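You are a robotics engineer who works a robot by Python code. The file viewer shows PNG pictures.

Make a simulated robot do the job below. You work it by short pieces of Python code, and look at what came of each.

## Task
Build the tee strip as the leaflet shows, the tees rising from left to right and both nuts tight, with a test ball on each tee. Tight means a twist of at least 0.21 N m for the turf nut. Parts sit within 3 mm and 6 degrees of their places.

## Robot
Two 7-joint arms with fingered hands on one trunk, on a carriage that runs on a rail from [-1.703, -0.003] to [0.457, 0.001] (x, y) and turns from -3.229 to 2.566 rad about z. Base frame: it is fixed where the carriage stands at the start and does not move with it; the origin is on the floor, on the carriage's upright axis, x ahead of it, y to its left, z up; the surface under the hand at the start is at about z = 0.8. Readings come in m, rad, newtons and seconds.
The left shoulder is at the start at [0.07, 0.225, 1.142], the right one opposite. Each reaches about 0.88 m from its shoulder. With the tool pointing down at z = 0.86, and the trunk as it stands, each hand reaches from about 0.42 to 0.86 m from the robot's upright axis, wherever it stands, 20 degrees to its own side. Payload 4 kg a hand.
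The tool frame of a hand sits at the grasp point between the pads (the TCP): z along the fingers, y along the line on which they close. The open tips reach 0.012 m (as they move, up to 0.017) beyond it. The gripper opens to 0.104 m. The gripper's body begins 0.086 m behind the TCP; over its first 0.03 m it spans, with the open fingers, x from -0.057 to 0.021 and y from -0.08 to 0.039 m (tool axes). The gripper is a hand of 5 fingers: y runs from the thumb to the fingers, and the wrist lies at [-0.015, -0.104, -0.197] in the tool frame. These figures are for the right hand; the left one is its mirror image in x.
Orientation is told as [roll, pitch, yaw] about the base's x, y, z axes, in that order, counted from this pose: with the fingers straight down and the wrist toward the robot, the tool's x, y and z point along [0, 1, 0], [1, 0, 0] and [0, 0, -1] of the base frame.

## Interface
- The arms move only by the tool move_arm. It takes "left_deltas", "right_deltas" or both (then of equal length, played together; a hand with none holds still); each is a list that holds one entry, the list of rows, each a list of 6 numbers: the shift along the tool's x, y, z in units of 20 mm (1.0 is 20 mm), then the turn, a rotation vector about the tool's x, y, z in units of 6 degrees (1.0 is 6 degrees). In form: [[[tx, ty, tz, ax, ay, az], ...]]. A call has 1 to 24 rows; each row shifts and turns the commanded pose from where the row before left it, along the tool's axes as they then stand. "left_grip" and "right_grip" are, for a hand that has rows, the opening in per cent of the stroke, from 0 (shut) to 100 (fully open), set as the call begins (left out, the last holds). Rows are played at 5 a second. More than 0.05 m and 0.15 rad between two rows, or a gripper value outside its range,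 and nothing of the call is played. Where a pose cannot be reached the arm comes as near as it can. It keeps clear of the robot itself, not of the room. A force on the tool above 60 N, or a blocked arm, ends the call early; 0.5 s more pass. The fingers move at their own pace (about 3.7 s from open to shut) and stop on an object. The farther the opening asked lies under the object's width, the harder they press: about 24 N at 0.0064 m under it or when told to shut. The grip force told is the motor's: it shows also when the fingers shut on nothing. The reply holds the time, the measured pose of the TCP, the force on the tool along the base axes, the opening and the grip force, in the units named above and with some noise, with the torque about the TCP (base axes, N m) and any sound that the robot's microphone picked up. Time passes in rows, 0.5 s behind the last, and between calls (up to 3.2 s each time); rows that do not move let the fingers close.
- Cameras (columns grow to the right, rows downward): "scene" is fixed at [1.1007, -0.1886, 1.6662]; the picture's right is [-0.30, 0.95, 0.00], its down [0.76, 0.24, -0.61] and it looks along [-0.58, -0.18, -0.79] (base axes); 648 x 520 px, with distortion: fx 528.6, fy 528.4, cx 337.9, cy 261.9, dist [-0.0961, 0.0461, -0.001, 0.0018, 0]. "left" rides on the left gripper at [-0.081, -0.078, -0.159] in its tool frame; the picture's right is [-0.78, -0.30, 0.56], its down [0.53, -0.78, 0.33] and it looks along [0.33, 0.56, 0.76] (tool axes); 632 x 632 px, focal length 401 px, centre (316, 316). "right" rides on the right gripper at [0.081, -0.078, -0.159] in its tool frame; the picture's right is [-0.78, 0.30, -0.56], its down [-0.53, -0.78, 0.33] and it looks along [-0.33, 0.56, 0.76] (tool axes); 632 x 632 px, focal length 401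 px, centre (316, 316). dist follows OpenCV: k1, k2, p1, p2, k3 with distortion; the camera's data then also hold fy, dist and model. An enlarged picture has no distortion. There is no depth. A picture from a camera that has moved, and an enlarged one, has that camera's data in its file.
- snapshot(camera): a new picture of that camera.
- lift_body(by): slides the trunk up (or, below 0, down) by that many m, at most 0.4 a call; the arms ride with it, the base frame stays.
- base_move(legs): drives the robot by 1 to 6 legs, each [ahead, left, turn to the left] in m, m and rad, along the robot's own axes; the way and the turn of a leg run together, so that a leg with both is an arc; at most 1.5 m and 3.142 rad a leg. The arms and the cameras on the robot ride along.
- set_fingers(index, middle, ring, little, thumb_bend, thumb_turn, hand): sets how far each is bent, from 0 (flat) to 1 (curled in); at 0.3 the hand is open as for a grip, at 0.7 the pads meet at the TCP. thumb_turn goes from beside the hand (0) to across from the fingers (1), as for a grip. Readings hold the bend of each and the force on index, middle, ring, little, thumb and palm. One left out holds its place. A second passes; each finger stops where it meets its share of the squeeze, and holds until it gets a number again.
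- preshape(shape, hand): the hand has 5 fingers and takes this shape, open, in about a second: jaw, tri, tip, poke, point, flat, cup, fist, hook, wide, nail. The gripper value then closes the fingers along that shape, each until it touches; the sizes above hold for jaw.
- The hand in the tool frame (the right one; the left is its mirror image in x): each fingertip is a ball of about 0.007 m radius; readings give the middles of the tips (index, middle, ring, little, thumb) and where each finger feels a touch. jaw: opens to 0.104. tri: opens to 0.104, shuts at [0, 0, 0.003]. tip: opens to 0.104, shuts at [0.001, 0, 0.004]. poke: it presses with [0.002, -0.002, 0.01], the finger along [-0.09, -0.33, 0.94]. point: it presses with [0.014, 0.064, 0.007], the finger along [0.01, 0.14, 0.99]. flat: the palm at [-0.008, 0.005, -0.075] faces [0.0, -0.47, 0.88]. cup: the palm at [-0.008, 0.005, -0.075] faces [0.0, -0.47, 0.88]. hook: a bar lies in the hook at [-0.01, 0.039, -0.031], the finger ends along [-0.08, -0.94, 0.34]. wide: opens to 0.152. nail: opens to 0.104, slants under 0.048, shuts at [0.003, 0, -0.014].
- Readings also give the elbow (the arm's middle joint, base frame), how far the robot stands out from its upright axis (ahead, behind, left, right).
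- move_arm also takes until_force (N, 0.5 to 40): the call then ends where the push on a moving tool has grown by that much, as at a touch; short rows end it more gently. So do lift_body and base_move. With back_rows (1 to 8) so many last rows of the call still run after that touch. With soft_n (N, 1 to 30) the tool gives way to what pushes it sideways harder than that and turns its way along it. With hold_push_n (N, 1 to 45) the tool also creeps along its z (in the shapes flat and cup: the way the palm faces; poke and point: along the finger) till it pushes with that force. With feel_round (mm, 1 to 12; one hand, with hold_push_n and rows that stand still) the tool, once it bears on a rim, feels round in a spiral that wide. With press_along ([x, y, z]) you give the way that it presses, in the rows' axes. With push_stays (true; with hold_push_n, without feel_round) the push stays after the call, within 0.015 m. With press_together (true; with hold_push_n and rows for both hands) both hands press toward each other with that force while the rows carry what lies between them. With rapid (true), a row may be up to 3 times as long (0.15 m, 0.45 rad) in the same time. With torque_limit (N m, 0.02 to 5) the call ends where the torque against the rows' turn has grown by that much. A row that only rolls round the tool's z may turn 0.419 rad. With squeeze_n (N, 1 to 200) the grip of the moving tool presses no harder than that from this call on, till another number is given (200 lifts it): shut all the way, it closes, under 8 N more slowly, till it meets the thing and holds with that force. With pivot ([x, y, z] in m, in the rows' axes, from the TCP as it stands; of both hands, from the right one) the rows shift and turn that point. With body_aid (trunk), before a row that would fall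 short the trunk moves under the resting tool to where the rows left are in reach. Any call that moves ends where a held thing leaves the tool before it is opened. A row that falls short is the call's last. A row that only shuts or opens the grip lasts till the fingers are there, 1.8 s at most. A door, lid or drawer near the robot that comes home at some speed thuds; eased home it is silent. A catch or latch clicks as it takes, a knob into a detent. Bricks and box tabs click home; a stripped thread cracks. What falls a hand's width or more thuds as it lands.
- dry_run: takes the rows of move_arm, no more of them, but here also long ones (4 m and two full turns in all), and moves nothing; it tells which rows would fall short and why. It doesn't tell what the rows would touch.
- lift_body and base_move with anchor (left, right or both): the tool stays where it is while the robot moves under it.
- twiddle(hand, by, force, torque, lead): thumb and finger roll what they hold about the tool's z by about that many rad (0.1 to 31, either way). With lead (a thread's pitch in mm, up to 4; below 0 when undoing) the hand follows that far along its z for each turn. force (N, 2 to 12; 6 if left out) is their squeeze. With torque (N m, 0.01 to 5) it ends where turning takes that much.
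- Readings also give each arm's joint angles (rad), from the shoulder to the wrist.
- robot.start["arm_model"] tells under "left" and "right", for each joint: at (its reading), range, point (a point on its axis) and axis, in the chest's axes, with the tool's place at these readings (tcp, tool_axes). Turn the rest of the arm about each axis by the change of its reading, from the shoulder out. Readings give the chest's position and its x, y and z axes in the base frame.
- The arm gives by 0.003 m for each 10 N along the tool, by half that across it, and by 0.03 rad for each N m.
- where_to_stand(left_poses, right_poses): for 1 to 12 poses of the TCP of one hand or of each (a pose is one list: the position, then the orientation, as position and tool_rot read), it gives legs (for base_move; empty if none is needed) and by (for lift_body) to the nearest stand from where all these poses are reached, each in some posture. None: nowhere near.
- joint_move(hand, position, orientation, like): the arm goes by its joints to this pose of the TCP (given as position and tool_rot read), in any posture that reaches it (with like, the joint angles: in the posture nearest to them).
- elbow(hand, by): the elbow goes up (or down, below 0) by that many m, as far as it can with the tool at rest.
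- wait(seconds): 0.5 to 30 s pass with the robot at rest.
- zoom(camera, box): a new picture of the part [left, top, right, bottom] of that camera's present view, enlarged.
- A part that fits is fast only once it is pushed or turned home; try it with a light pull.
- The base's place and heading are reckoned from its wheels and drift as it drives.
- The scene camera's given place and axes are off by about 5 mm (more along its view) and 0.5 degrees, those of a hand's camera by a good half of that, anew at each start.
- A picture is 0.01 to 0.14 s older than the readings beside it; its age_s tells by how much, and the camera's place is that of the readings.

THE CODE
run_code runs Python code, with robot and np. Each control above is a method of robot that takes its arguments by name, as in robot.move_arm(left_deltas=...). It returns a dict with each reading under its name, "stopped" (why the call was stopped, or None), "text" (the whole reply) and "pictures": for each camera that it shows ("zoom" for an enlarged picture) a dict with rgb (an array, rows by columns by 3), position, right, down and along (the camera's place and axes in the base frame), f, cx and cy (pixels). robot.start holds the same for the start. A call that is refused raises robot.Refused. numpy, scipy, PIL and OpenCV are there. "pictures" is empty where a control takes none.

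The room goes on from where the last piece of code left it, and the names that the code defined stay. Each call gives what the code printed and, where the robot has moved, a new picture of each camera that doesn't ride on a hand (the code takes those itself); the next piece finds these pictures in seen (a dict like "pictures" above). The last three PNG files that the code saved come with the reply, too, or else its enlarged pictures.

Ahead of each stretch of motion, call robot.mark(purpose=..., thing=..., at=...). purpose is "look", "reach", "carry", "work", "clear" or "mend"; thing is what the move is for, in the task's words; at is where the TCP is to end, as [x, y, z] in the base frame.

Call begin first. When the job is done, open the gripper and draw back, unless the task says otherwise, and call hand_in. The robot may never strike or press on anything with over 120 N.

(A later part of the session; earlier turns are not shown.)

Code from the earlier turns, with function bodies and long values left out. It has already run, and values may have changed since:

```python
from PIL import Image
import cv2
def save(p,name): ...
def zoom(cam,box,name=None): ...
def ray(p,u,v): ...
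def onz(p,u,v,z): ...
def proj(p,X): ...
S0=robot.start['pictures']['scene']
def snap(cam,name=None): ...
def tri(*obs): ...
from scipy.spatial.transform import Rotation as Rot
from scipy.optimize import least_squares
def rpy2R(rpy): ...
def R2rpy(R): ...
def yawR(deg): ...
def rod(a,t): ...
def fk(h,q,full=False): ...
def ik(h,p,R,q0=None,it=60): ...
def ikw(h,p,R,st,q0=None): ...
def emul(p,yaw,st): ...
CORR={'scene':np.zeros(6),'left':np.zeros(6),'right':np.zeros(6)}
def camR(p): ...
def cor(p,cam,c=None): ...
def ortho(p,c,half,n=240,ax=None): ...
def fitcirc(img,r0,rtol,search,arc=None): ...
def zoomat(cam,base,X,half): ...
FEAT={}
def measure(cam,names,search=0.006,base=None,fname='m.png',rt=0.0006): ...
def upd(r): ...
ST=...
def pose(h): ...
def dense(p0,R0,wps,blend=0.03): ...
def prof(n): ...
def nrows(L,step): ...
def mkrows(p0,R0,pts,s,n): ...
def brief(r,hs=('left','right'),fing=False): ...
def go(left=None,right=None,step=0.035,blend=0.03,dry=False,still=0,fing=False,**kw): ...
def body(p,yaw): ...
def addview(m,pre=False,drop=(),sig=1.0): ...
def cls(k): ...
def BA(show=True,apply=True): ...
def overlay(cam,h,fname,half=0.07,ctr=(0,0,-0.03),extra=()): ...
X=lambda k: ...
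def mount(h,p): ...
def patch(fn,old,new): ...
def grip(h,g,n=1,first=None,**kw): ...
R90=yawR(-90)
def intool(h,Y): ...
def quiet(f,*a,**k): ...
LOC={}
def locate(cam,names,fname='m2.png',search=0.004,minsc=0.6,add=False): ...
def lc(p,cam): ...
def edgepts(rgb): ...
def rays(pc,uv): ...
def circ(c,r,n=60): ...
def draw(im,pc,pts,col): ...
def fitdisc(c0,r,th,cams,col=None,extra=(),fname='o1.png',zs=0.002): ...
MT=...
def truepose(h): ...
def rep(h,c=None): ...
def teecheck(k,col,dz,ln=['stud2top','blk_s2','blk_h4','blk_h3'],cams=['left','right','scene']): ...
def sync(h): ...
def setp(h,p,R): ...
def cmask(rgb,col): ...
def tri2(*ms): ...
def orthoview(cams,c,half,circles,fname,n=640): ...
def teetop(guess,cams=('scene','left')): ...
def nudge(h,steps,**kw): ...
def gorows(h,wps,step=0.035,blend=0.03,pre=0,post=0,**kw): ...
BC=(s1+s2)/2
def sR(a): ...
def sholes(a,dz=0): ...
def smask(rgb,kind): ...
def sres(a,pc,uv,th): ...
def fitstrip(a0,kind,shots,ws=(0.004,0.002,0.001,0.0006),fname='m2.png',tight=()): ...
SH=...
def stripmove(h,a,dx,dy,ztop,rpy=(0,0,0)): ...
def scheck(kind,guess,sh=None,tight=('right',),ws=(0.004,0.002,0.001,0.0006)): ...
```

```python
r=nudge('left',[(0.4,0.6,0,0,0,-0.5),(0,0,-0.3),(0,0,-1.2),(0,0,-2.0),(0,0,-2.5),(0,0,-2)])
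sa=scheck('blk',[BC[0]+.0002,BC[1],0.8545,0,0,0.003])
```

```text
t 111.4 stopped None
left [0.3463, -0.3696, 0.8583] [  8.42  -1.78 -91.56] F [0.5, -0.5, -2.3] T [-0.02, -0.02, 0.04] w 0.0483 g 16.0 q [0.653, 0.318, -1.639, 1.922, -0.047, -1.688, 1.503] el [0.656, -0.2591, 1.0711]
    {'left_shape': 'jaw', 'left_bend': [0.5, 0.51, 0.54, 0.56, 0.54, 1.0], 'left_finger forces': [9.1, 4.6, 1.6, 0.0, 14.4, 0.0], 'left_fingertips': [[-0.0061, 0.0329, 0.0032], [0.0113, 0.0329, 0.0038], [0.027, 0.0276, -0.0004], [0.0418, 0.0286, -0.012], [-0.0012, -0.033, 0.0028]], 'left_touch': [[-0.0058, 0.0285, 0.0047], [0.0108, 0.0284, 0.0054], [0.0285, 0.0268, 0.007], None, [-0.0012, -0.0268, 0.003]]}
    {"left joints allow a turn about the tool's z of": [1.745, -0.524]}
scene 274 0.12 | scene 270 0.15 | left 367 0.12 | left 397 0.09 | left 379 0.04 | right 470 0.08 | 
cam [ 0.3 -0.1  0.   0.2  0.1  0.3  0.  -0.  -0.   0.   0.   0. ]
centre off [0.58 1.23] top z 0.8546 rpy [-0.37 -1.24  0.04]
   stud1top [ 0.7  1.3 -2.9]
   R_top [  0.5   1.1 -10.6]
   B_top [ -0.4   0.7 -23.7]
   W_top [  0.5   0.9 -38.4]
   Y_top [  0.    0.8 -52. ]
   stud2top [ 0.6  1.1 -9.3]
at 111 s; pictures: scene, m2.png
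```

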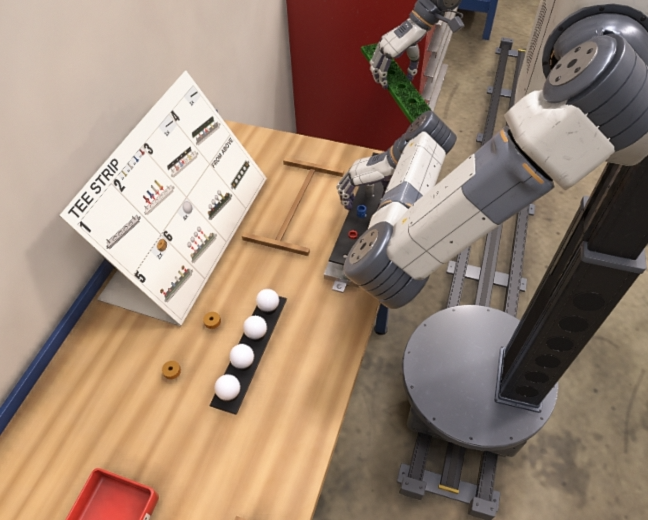

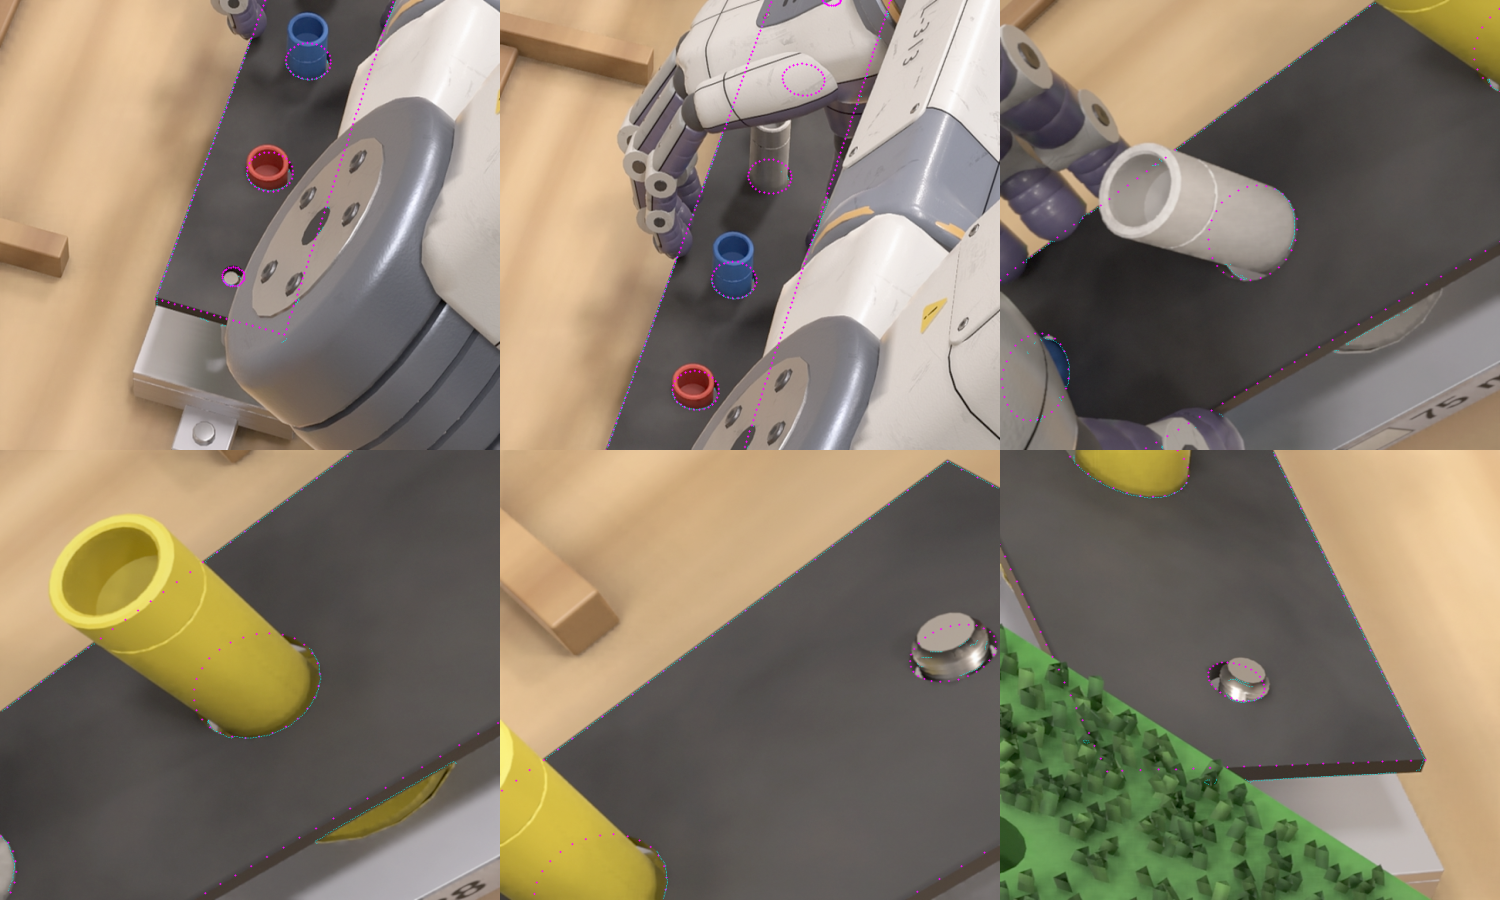

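```python
r=nudge('left',[(-0.3,-0.6,-1.5),(0,0,-3.5),(0,0,-4.5),(0,0,-4.5),(0,0,-4.5),(0,0,-4),(0,0,-3),(0,0,-1.8)],until_force=6)
sa=scheck('blk',[BC[0]+.0002,BC[1],ST['left_position'][2]-0.003,0,0,0.003],ws=(0.005,0.003,0.002,0.001,0.0006))
L9=snap('left','l.png')
```

```text
t 113.4 stopped None
left [0.3452, -0.3684, 0.8303] [  8.31  -1.78 -91.56] F [-0.1, 0.3, -2.1] T [0.0, 0.01, -0.01] w 0.0483 g 15.8 q [0.637, 0.311, -1.669, 1.845, -0.07, -1.621, 1.536] el [0.6525, -0.2554, 1.0668]
    {'left_shape': 'jaw', 'left_bend': [0.5, 0.51, 0.54, 0.56, 0.54, 1.0], 'left_finger forces': [8.8, 4.6, 1.1, 0.0, 14.6, 0.0], 'left_fingertips': [[-0.0061, 0.0329, 0.0032], [0.0113, 0.0329, 0.0038], [0.027, 0.0276, -0.0004], [0.0418, 0.0286, -0.012], [-0.0012, -0.033, 0.0028]], 'left_touch': [[-0.006, 0.0277, 0.0031], [0.0109, 0.0278, 0.0047], [0.0299, 0.0269, 0.0087], None, [-0.0008, -0.0277, 0.0032]]}
    {"left joints allow a turn about the tool's z of": [1.571, -0.698]}
scene 250 0.2 | scene 242 0.16 | left 384 0.14 | left 441 0.08 | left 391 0.07 | right 374 0.07 | 
cam [ 0.3  0.7  0.2 -0.4  0.2  0.1  0.  -0.   0.   0.   0.   0. ]
centre off [-0.4  0.8] top z 0.827 rpy [-2.28 -0.65 -0.16]
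   stud1top [ -0.3   0.2 -31.9]
   R_top [ -0.5   0.1 -39.1]
   B_top [ -1.4  -0.  -51.6]
   W_top [ -0.5   0.4 -65.7]
   Y_top [ -1.    0.5 -78.6]
   stud2top [ -0.4   1.  -35.3]
at 113 s; pictures: scene, m2.png, l.png
```

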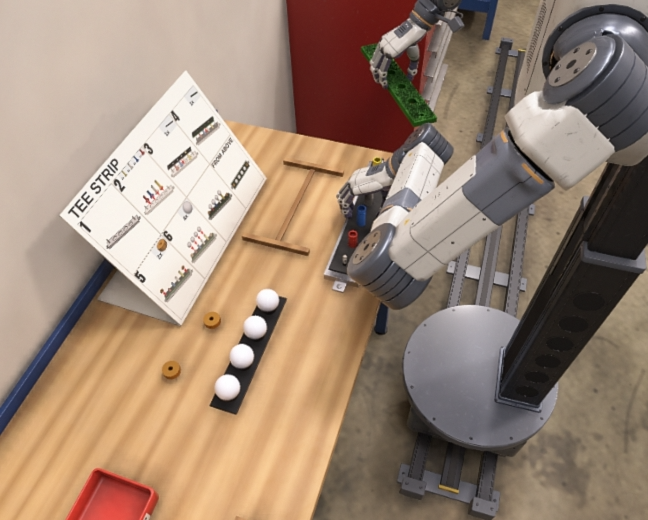

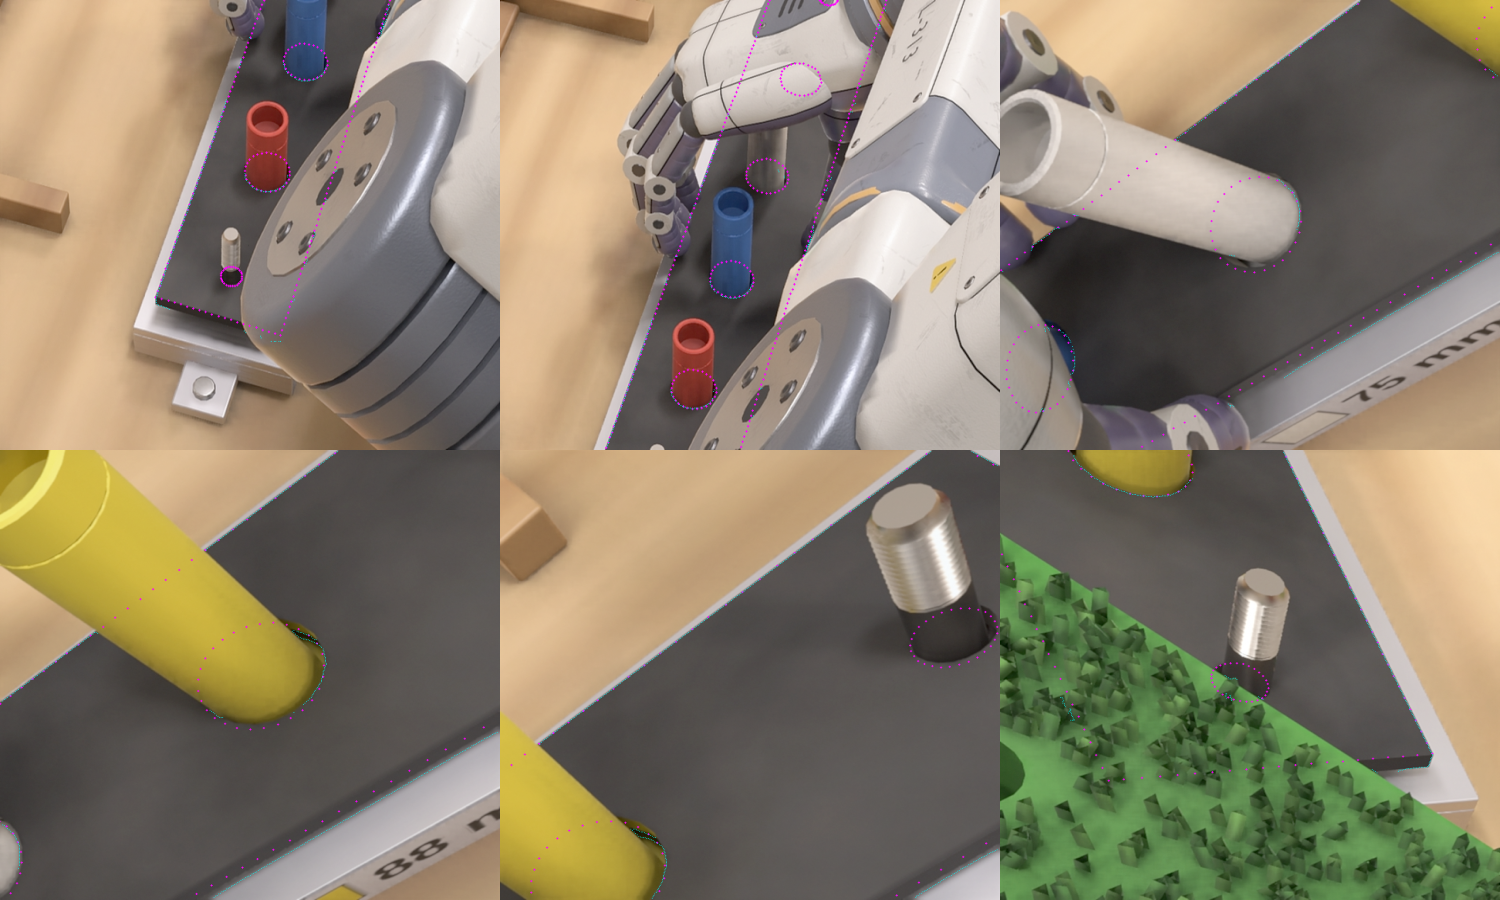

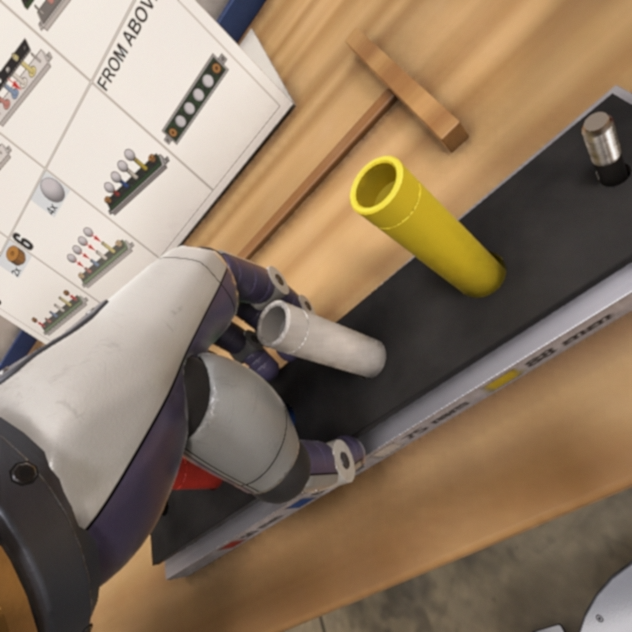

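```python
CH=np.array([0.335,0.0008,1.334]);CR=rod([0,0,1],-1.541)
def ik3(h,p,R,q3,q0):
    f=lambda q:np.r_[fk(h,q)[0]-CR.T@(np.array(p)-CH),0.3*Rot.from_matrix(CR.T@R@fk(h,q)[1].T).as_rotvec(),0.1*(q[2]-q3)]
    s=least_squares(f,q0);return s.x,fk(h,s.x,True)[2]@CR.T+CH,s.cost
Sc=cor(snap('scene'),'scene');ims=[]
for p,yw in [([0.66,-0.42,0.885],-90),([0.70,-0.43,0.885],-90),([0.685,-0.575,0.86],-90),([0.685,-0.575,0.86],-75)]:
    R=yawR(yw);q,pts,cst=ik3('left',p,R,-1.38,[0.6,1.1,-1.4,1.9,0.2,-0.8,1.3]);print(np.round(q,2),pts[3],cst)
    im=S0['rgb'].copy();ov=im.copy();ch=[pts[1],pts[3],pts[4],pts[5],np.array(p)];rad=[.06,.06,.045,.04,.03]
    for i in range(4):
        for t in np.linspace(0,1,12):
            Q=ch[i]*(1-t)+ch[i+1]*t;u,v=proj(Sc,Q)[0];cv2.circle(ov,(int(u),int(v)),int(528*(rad[i]*(1-t)+rad[i+1]*t)/((Q-Sc['position'])@Sc['along'])),(0,200,255),-1)
    u,v=proj(Sc,np.array(p)+R@MT['left'][0])[0];cv2.circle(ov,(int(u),int(v)),13,(0,0,255),-1)
    im=cv2.addWeighted(im,.5,ov,.5,0)
    for z in(0.83,0.92):
        uv=proj(Sc,[[.18,-.37,z],[.515,-.37,z]]).astype(int);cv2.line(im,tuple(map(int,uv[0])),tuple(map(int,uv[1])),(255,0,0),2)
    ims.append(im[100:480,200:600])
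Image.fromarray(np.hstack(ims)).save('o1.png')
```

```text
[ 0.63  1.27 -1.38  2.06  0.23 -0.79  1.33] [ 0.8824 -0.1272  1.2384] 2.464172498800805e-17
[ 0.65  1.32 -1.38  1.98  0.31 -0.67  1.26] [ 0.8884 -0.1179  1.2545] 1.8171256043405672e-28
[ 0.85  0.96 -1.38  1.49  0.63 -0.64  0.91] [ 0.8341 -0.2153  1.1977] 1.0817264697648216e-21
[ 0.85  0.92 -1.38  1.53  0.47 -0.84  1.26] [ 0.8263 -0.2226  1.1909] 5.0986142321951824e-23
at 113 s; pictures: o1.png
```

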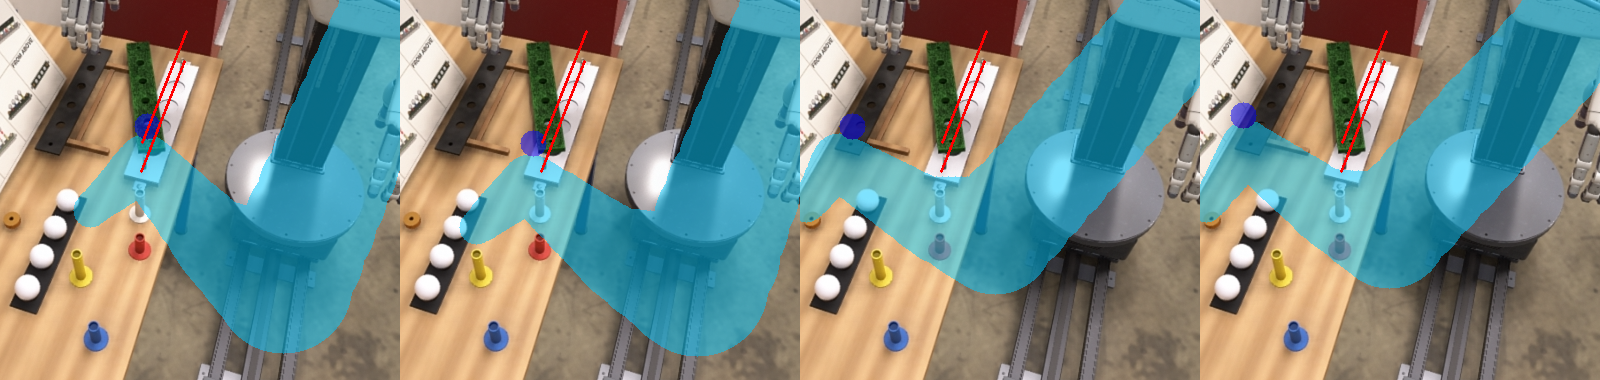

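```python
p,R=pose('left')
robot.mark(purpose='clear',thing='black strip',at=[0.683,-0.575,0.885])
r=grip('left',68,1)
n1=X('nut1')
r=gorows('left',[([p[0],p[1],0.905],R),([0.47,-0.45,0.92],R90),([n1[0]-0.002,n1[1]+0.002,0.885],R90)],blend=0.025,step=0.033)
save(zoomat('scene',S0,[0.36,-0.37,0.85],0.13),'o1.png')
m=measure('scene',['stud1top','R_top','B_top','W_top','Y_top','stud2top'],search=0.004,fname='m1.png',rt=0.0002)
p,R=pose('right');a0=np.r_[p+R@[-0.003,-0.0025,-0.002],0,0,np.radians(-52.2+90-2)]
ST_=[('scene',0.11,0.06),('scene',-0.1,0.07),('right',0.031,0.035),('right',0.093,0.035),('right',0.14,0.03),('right',-0.12,0.05)]
ta=fitstrip(a0,'turf',ST_,ws=(0.005,0.003,0.002,0.001,0.0006));print(R.T@(ta[:3]-p),np.degrees(Rot.from_matrix(R.T@sR(ta)@np.diag([1,-1,-1.])).as_rotvec()))
```

```text
t 114.7 stopped None
left [0.3451, -0.3684, 0.8304] [  8.31  -1.78 -91.56] F [0.0, -0.3, -0.6] T [-0.02, -0.01, -0.01] w 0.072 g 0.1 q [0.637, 0.309, -1.669, 1.843, -0.07, -1.62, 1.534] el [0.6525, -0.2554, 1.0668]
    {'left_shape': 'jaw', 'left_bend': [0.43, 0.43, 0.43, 0.43, 0.42, 0.99], 'left_finger forces': [0.0, 0.0, 0.0, 0.1, 0.1, 0.0], 'left_fingertips': [[-0.0064, 0.0437, 0.0039], [0.0109, 0.0423, 0.0033], [0.0273, 0.0434, 0.0], [0.042, 0.0447, -0.0137], [-0.0002, -0.0441, 0.0035]]}
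    {'left_mean force': [0.0, 0.01, -0.79], 'right_mean force': [-0.23, 0.16, -1.33], "left joints allow a turn about the tool's z of": [1.571, -0.698]}
t 118.6 stopped None
left [0.6822, -0.5747, 0.8837] [ -0.17   0.11 -90.36] F [0.1, -0.2, 0.1] T [-0.01, 0.02, 0.01] w 0.0721 g 0.1 q [0.899, 0.993, -1.396, 1.552, 0.67, -0.682, 0.897] el [0.8378, -0.2174, 1.2093]
    {'left_shape': 'jaw', 'left_bend': [0.43, 0.43, 0.43, 0.43, 0.42, 0.99], 'left_finger forces': [0.0, 0.0, 0.0, 0.0, 0.0, 0.1], 'left_fingertips': [[-0.0064, 0.0437, 0.0039], [0.0109, 0.0423, 0.0033], [0.0273, 0.0434, 0.0], [0.042, 0.0447, -0.0137], [-0.0004, -0.0428, 0.0033]]}
    {"left joints allow a turn about the tool's z of": [0.349, -2.793]}
stud1top   [ 0.4952 -0.3701  0.8557] d [-0. -0.  0.] r 3.09 sc 0.87
R_top      [ 0.4415 -0.3699  0.8622] d [1.1 0.1 0. ] r 6.87 sc 0.89
B_top      [ 0.3794 -0.3699  0.874 ] d [-0.  -0.1  0. ] r 6.85 sc 0.89
W_top      [ 0.3165 -0.3702  0.8873] d [ 0. -0.  0.] r 6.86 sc 0.88
Y_top      [ 0.2551 -0.3705  0.8996] d [ 0.1 -0.3  0. ] r 6.81 sc 0.86
stud2top   [ 0.1993 -0.3707  0.8557] d [-0.2 -0.   0. ] r 2.96 sc 0.74
scene 162 0.15 | scene 164 0.22 | right 478 0.07 | right 614 0.11 | right 471 0.23 | right 189 0.13 | 
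cam [ 0.   0.  -0.   0.  -0.  -0.   0.   0.2 -0.5 -0.3  0.1  0. ]
centre off [-352.3   -22.53] top z 0.9309 rpy [ 0.48 -0.41 36.57]
   stud1top [-381.5   65.7   62.3]
   R_top [-370.8   32.8   55.4]
   B_top [-359.5   -4.4   43.2]
   W_top [-346.3  -41.1   29.4]
   Y_top [-334.5  -78.1   16.7]
   stud2top [-323.  -110.5   60.2]
[-0.0048 -0.0021 -0.0014] [0.5957 0.5297 1.1094]
at 119 s; pictures: scene, o1.png, m1.png, m2.png
```

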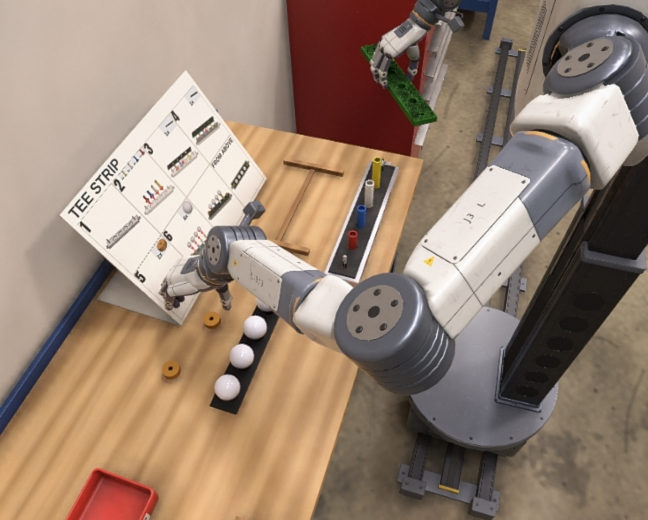

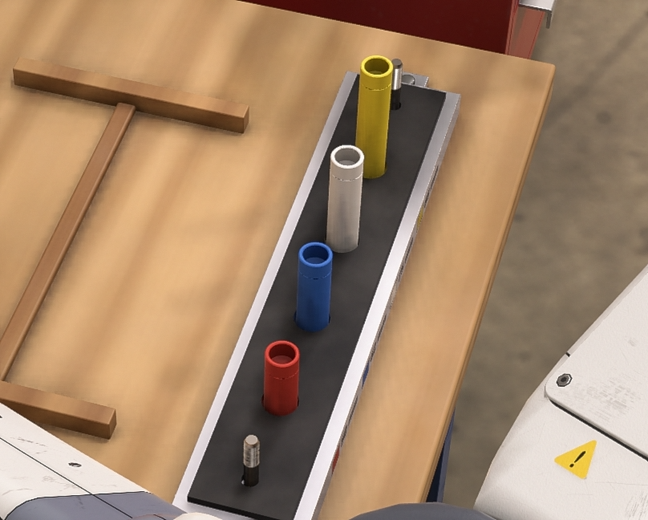

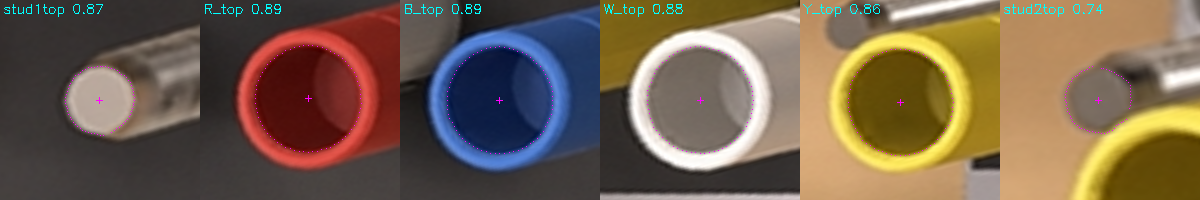

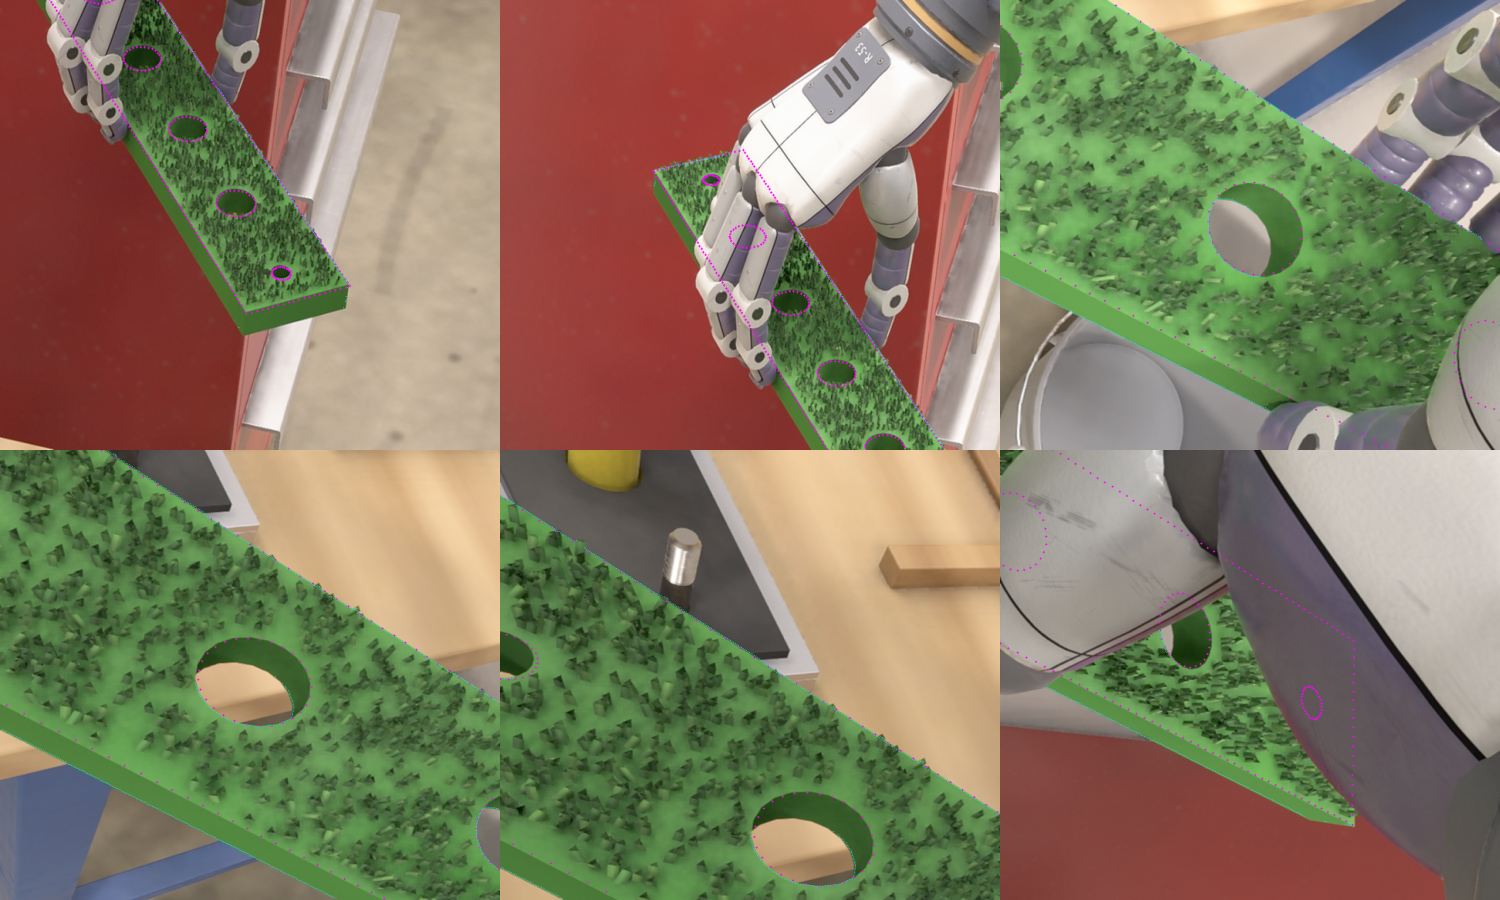

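```python
FEAT['R_top'][0]=np.array([0.4410,-0.3700,0.8617]);FEAT['Y_top'][0]=np.array([0.2550,-0.3704,0.8996])
w=stripmove('right',ta,0.6,0.15,0.919)
robot.mark(purpose='carry',thing='turf strip',at=[float(w[0][0]),float(w[0][1]),0.835])
r=gorows('right',[(w[0]+[-0.01,0,0.016],w[1]),w],blend=0.015,step=0.028,post=2)
TS=[('scene',0.12,0.05),('scene',0.0,0.06),('scene',-0.13,0.05),('right',0.031,0.035),('right',0.11,0.04),('right',-0.12,0.05)]
ta=scheck('turf',[BC[0]+.0006,BC[1],0.919,0,0,0.002],TS,tight=(),ws=(0.005,0.003,0.002,0.001,0.0006))
```

```text
t 122.2 stopped None
right [0.3531, -0.3714, 0.919] [ -0.46  -0.69 -88.46] F [0.4, -0.3, -1.6] T [0.01, -0.01, 0.0] w 0.0482 g 15.9 q [0.339, 0.286, -1.197, 2.089, -0.201, -1.714, 1.176] el [0.0369, -0.1952, 1.0215]
    {'right_shape': 'jaw', 'right_bend': [0.53, 0.53, 0.54, 0.57, 0.52, 1.0], 'right_finger forces': [8.6, 4.2, 2.5, 0.1, 15.1, 0.1], 'right_fingertips': [[0.0055, 0.0303, 0.0038], [-0.0118, 0.0302, 0.0025], [-0.0282, 0.0289, -0.0001], [-0.0425, 0.0262, -0.0125], [0.0009, -0.0366, 0.003]], 'right_touch': [[0.0062, 0.0247, 0.0033], [-0.0115, 0.0252, 0.0028], [-0.0268, 0.0245, 0.0004], None, [0.0012, -0.0314, 0.0026]]}
    {'left_mean force': [0.21, 0.47, -0.23], 'right_mean force': [0.39, 0.37, -1.2], "right joints allow a turn about the tool's z of": [0.698, -4.712]}
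scene 497 0.16 | scene 342 0.19 | scene 60 0.21 | right 454 0.13 | right 598 0.11 | right 201 0.14 | 
cam [-0.   0.   0.   0.   0.  -0.  -0.1  1.  -0.5 -0.5 -0.  -0.2]
centre off [-0.46 -0.06] top z 0.9179 rpy [-1.81  0.45 -1.  ]
   stud1top [-0.5 -3.1 47.1]
   R_top [-1.3 -2.3 41.5]
   B_top [-1.7 -1.6 29.7]
   W_top [-0.8 -0.3 16.9]
   Y_top [-1.2  0.9  5.1]
   stud2top [-0.6  2.1 49.4]
at 122 s; pictures: scene, m2.png
```

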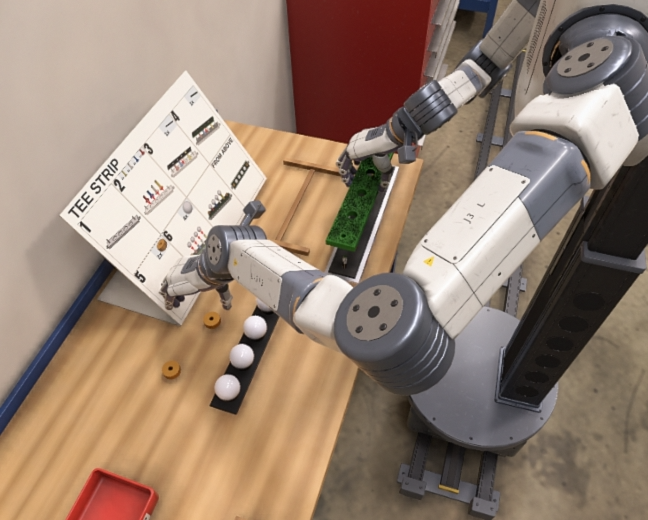

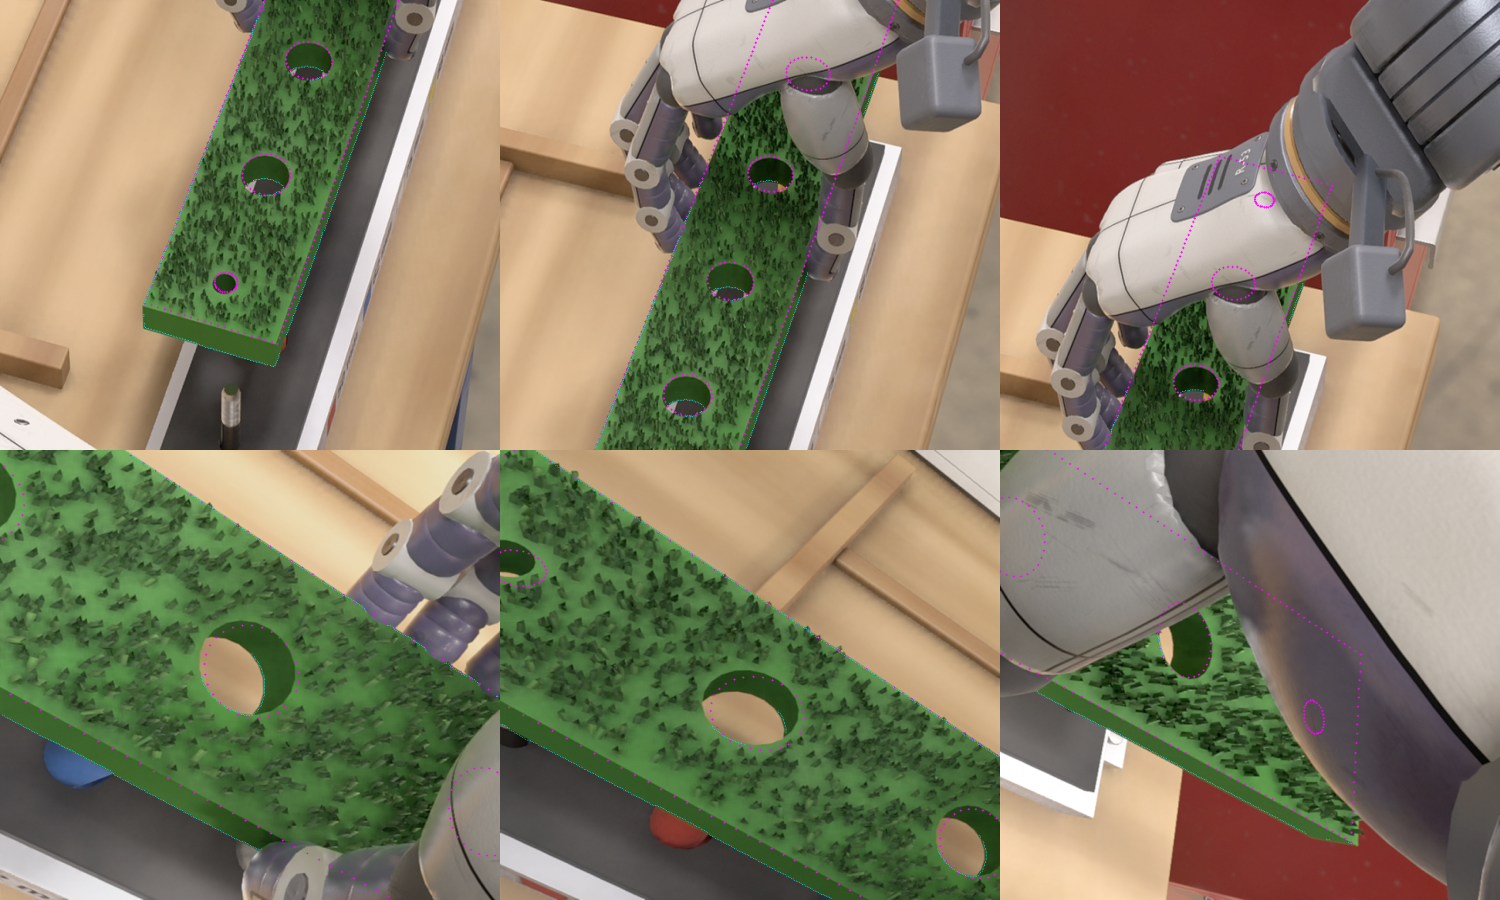

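```python
TS=[('scene',0.12,0.05),('scene',0.0,0.06),('right',0.031,0.02),('right',0.093,0.016),('right',0.07,0.06),('right',-0.11,0.04)]
ta=scheck('turf',ta,TS,tight=(),ws=(0.005,0.004,0.003,0.002,0.0015,0.001,0.0006))
```

```text
scene 465 0.2 | scene 335 0.2 | right 309 0.08 | right 285 0.13 | right 504 0.16 | right 263 0.11 | 
cam [ 0.  -0.   0.   0.   0.  -0.   0.3  0.9 -0.4 -0.4  0.1 -0.2]
centre off [1.05 0.1 ] top z 0.9197 rpy [-0.4   0.57 -1.  ]
   stud1top [ 1.  -2.6 48.6]
   R_top [ 0.2 -1.8 43.1]
   B_top [-0.2 -1.1 31.5]
   W_top [ 0.7  0.2 18.7]
   Y_top [0.2 1.5 7.1]
   stud2top [ 0.8  2.6 51.5]
at 122 s; pictures: m2.png
```

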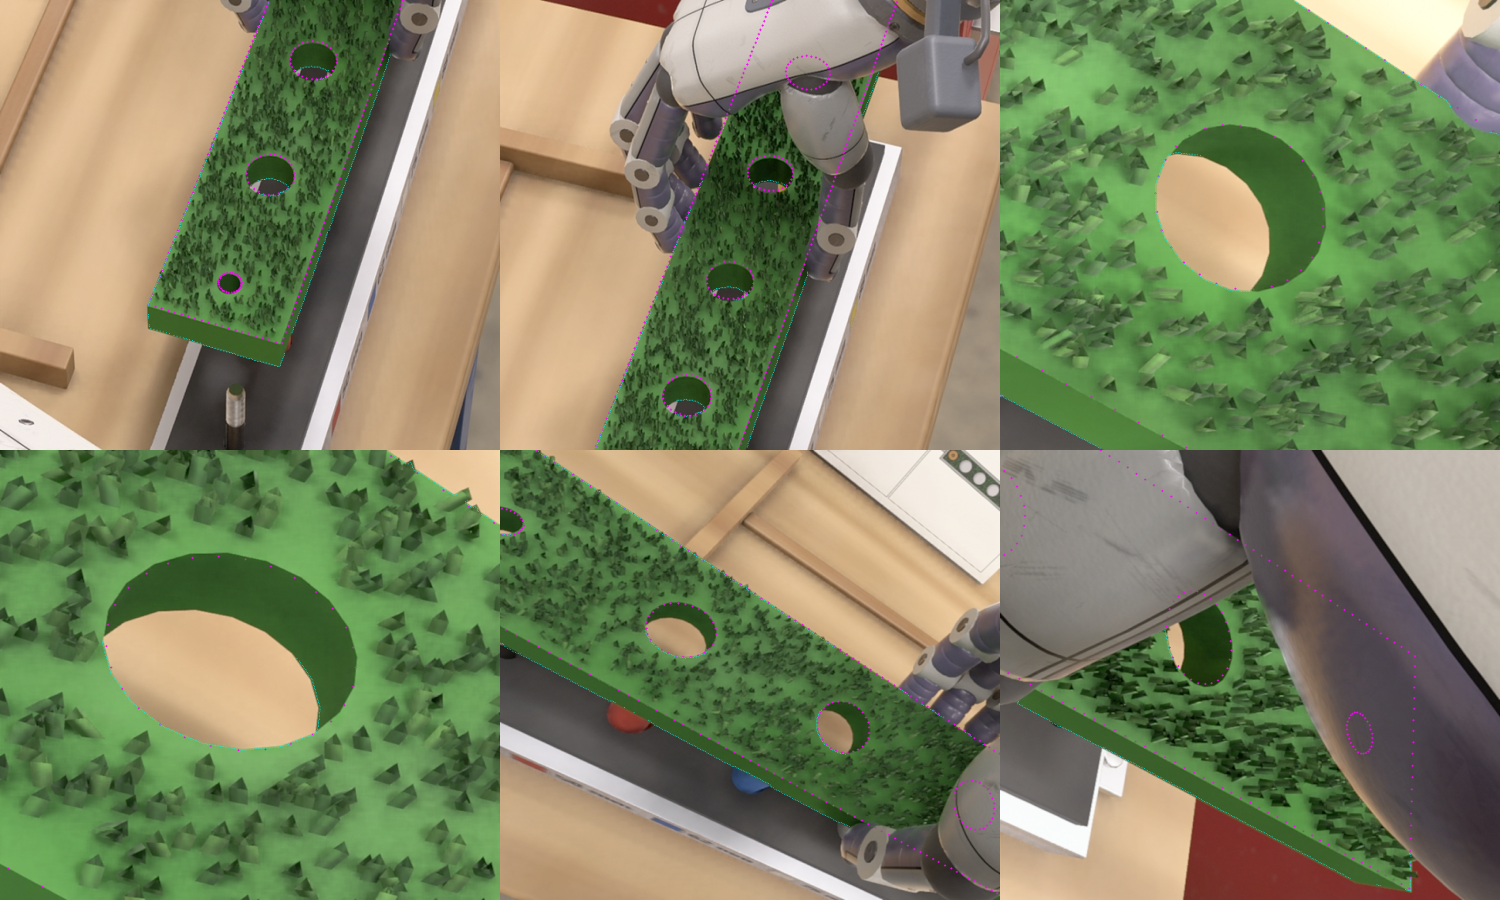

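```python
WS=(0.005,0.004,0.003,0.002,0.0015,0.001,0.0006)
def tstep(steps,**kw):
    global ta
    r=nudge('right',steps,**kw);g=ta.copy()
    for s in steps:
        g[:3]+=np.array(s[:3])*1e-3
        if len(s)>3: g[3:]+=np.radians(s[3:])
    ta=scheck('turf',g,TS,tight=(),ws=WS)
tstep([(-0.3,0,-1.5,0,-0.2,0.4),(0,0,-2.3,0,-0.1,0.4),(0,0,-1.3),(0,0,0)])
```

```text
t 123.1 stopped None
right [0.3538, -0.3713, 0.9141] [ -0.46  -0.74 -88.01] F [0.0, -0.5, -1.4] T [0.01, 0.0, 0.0] w 0.0482 g 16.0 q [0.333, 0.293, -1.203, 2.084, -0.202, -1.696, 1.176] el [0.0337, -0.1923, 1.0239]
    {'right_shape': 'jaw', 'right_bend': [0.53, 0.53, 0.53, 0.57, 0.52, 1.0], 'right_finger forces': [8.3, 4.5, 2.7, 0.1, 15.7, 0.1], 'right_fingertips': [[0.0055, 0.0303, 0.0038], [-0.0118, 0.0302, 0.0025], [-0.0282, 0.0289, -0.0001], [-0.0425, 0.0262, -0.0125], [0.0003, -0.0353, 0.002]], 'right_touch': [[0.0057, 0.0251, 0.0044], [-0.0109, 0.0259, 0.0024], [-0.0265, 0.0238, 0.0], None, [0.0001, -0.0309, 0.0031]]}
    {"right joints allow a turn about the tool's z of": [0.698, -4.712]}
scene 477 0.23 | scene 320 0.24 | right 317 0.2 | right 299 0.12 | right 499 0.25 | right 254 0.08 | 
cam [ 0.   0.   0.   0.   0.  -0.   0.8  1.  -0.6 -0.6  0.3  0. ]
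centre off [1.22 0.66] top z 0.9153 rpy [0.16 0.2  0.17]
   stud1top [ 1.3  1.1 45.1]
   R_top [ 0.5  0.8 39.3]
   B_top [ 0.1  0.3 27.2]
   W_top [ 1.   0.3 14.1]
   Y_top [0.5 0.2 2. ]
   stud2top [ 1.1  0.3 46.1]
at 123 s; pictures: scene, m2.png
```

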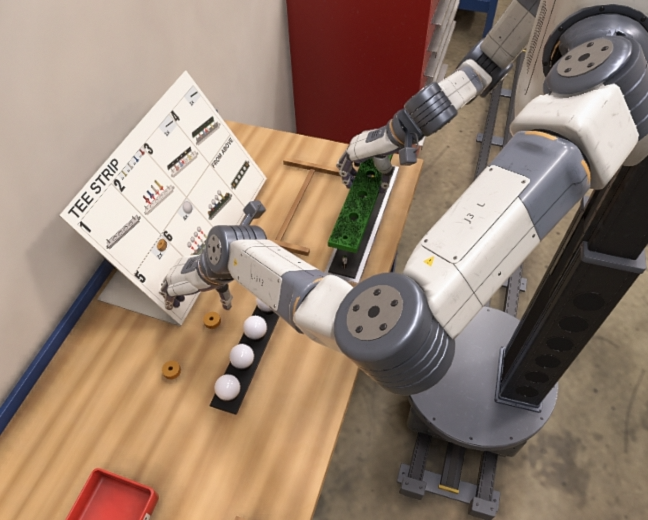

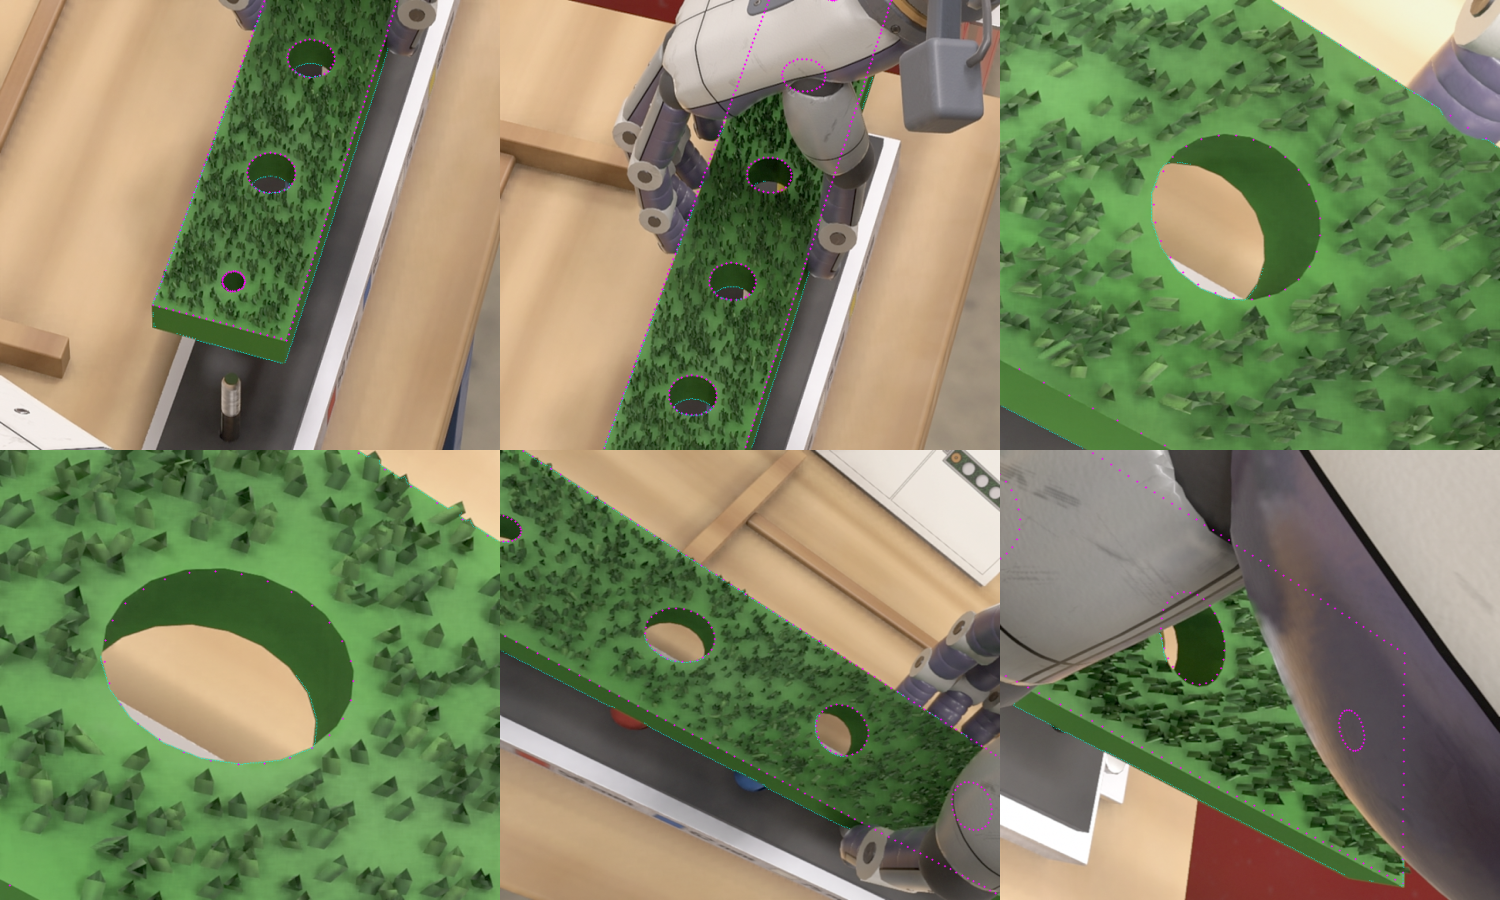

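```python
tstep([(-0.6,-0.4,-0.8),(0,0,-2),(0,0,-3),(0,0,-3),(0,0,-2.2),(0,0,-0.8),(0,0,0)])
```

```text
t 124.6 stopped None
right [0.3518, -0.3712, 0.9023] [ -0.46  -0.74 -88.01] F [0.8, 0.2, -2.0] T [-0.01, 0.01, -0.02] w 0.0482 g 16.3 q [0.321, 0.302, -1.206, 2.058, -0.211, -1.658, 1.187] el [0.0321, -0.1894, 1.025]
    {'right_shape': 'jaw', 'right_bend': [0.53, 0.53, 0.53, 0.57, 0.52, 1.0], 'right_finger forces': [8.3, 4.5, 2.6, 0.0, 15.6, 0.0], 'right_fingertips': [[0.0055, 0.0303, 0.0038], [-0.0118, 0.0302, 0.0025], [-0.0282, 0.0289, -0.0001], [-0.0425, 0.0262, -0.0125], [0.0003, -0.0353, 0.002]], 'right_touch': [[0.0066, 0.0251, 0.0036], [-0.0112, 0.0247, 0.0035], [-0.027, 0.0244, -0.0002], None, [0.0004, -0.0301, 0.0035]]}
    {"right joints allow a turn about the tool's z of": [0.873, -4.712]}
scene 516 0.22 | scene 355 0.28 | right 318 0.08 | right 304 0.16 | right 507 0.17 | right 255 0.1 | 
cam [-0.  -0.   0.  -0.  -0.   0.   0.8  0.6 -0.2 -0.2  0.4 -0.2]
centre off [-1.1   0.03] top z 0.9022 rpy [-0.09  0.5  -0.  ]
   stud1top [-1.1  0.  31.3]
   R_top [-1.9 -0.2 25.7]
   B_top [-2.3 -0.5 14. ]
   W_top [-1.4 -0.3  1.2]
   Y_top [ -1.9  -0.2 -10.6]
   stud2top [-1.3  0.  33.8]
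at 125 s; pictures: scene, m2.png
```

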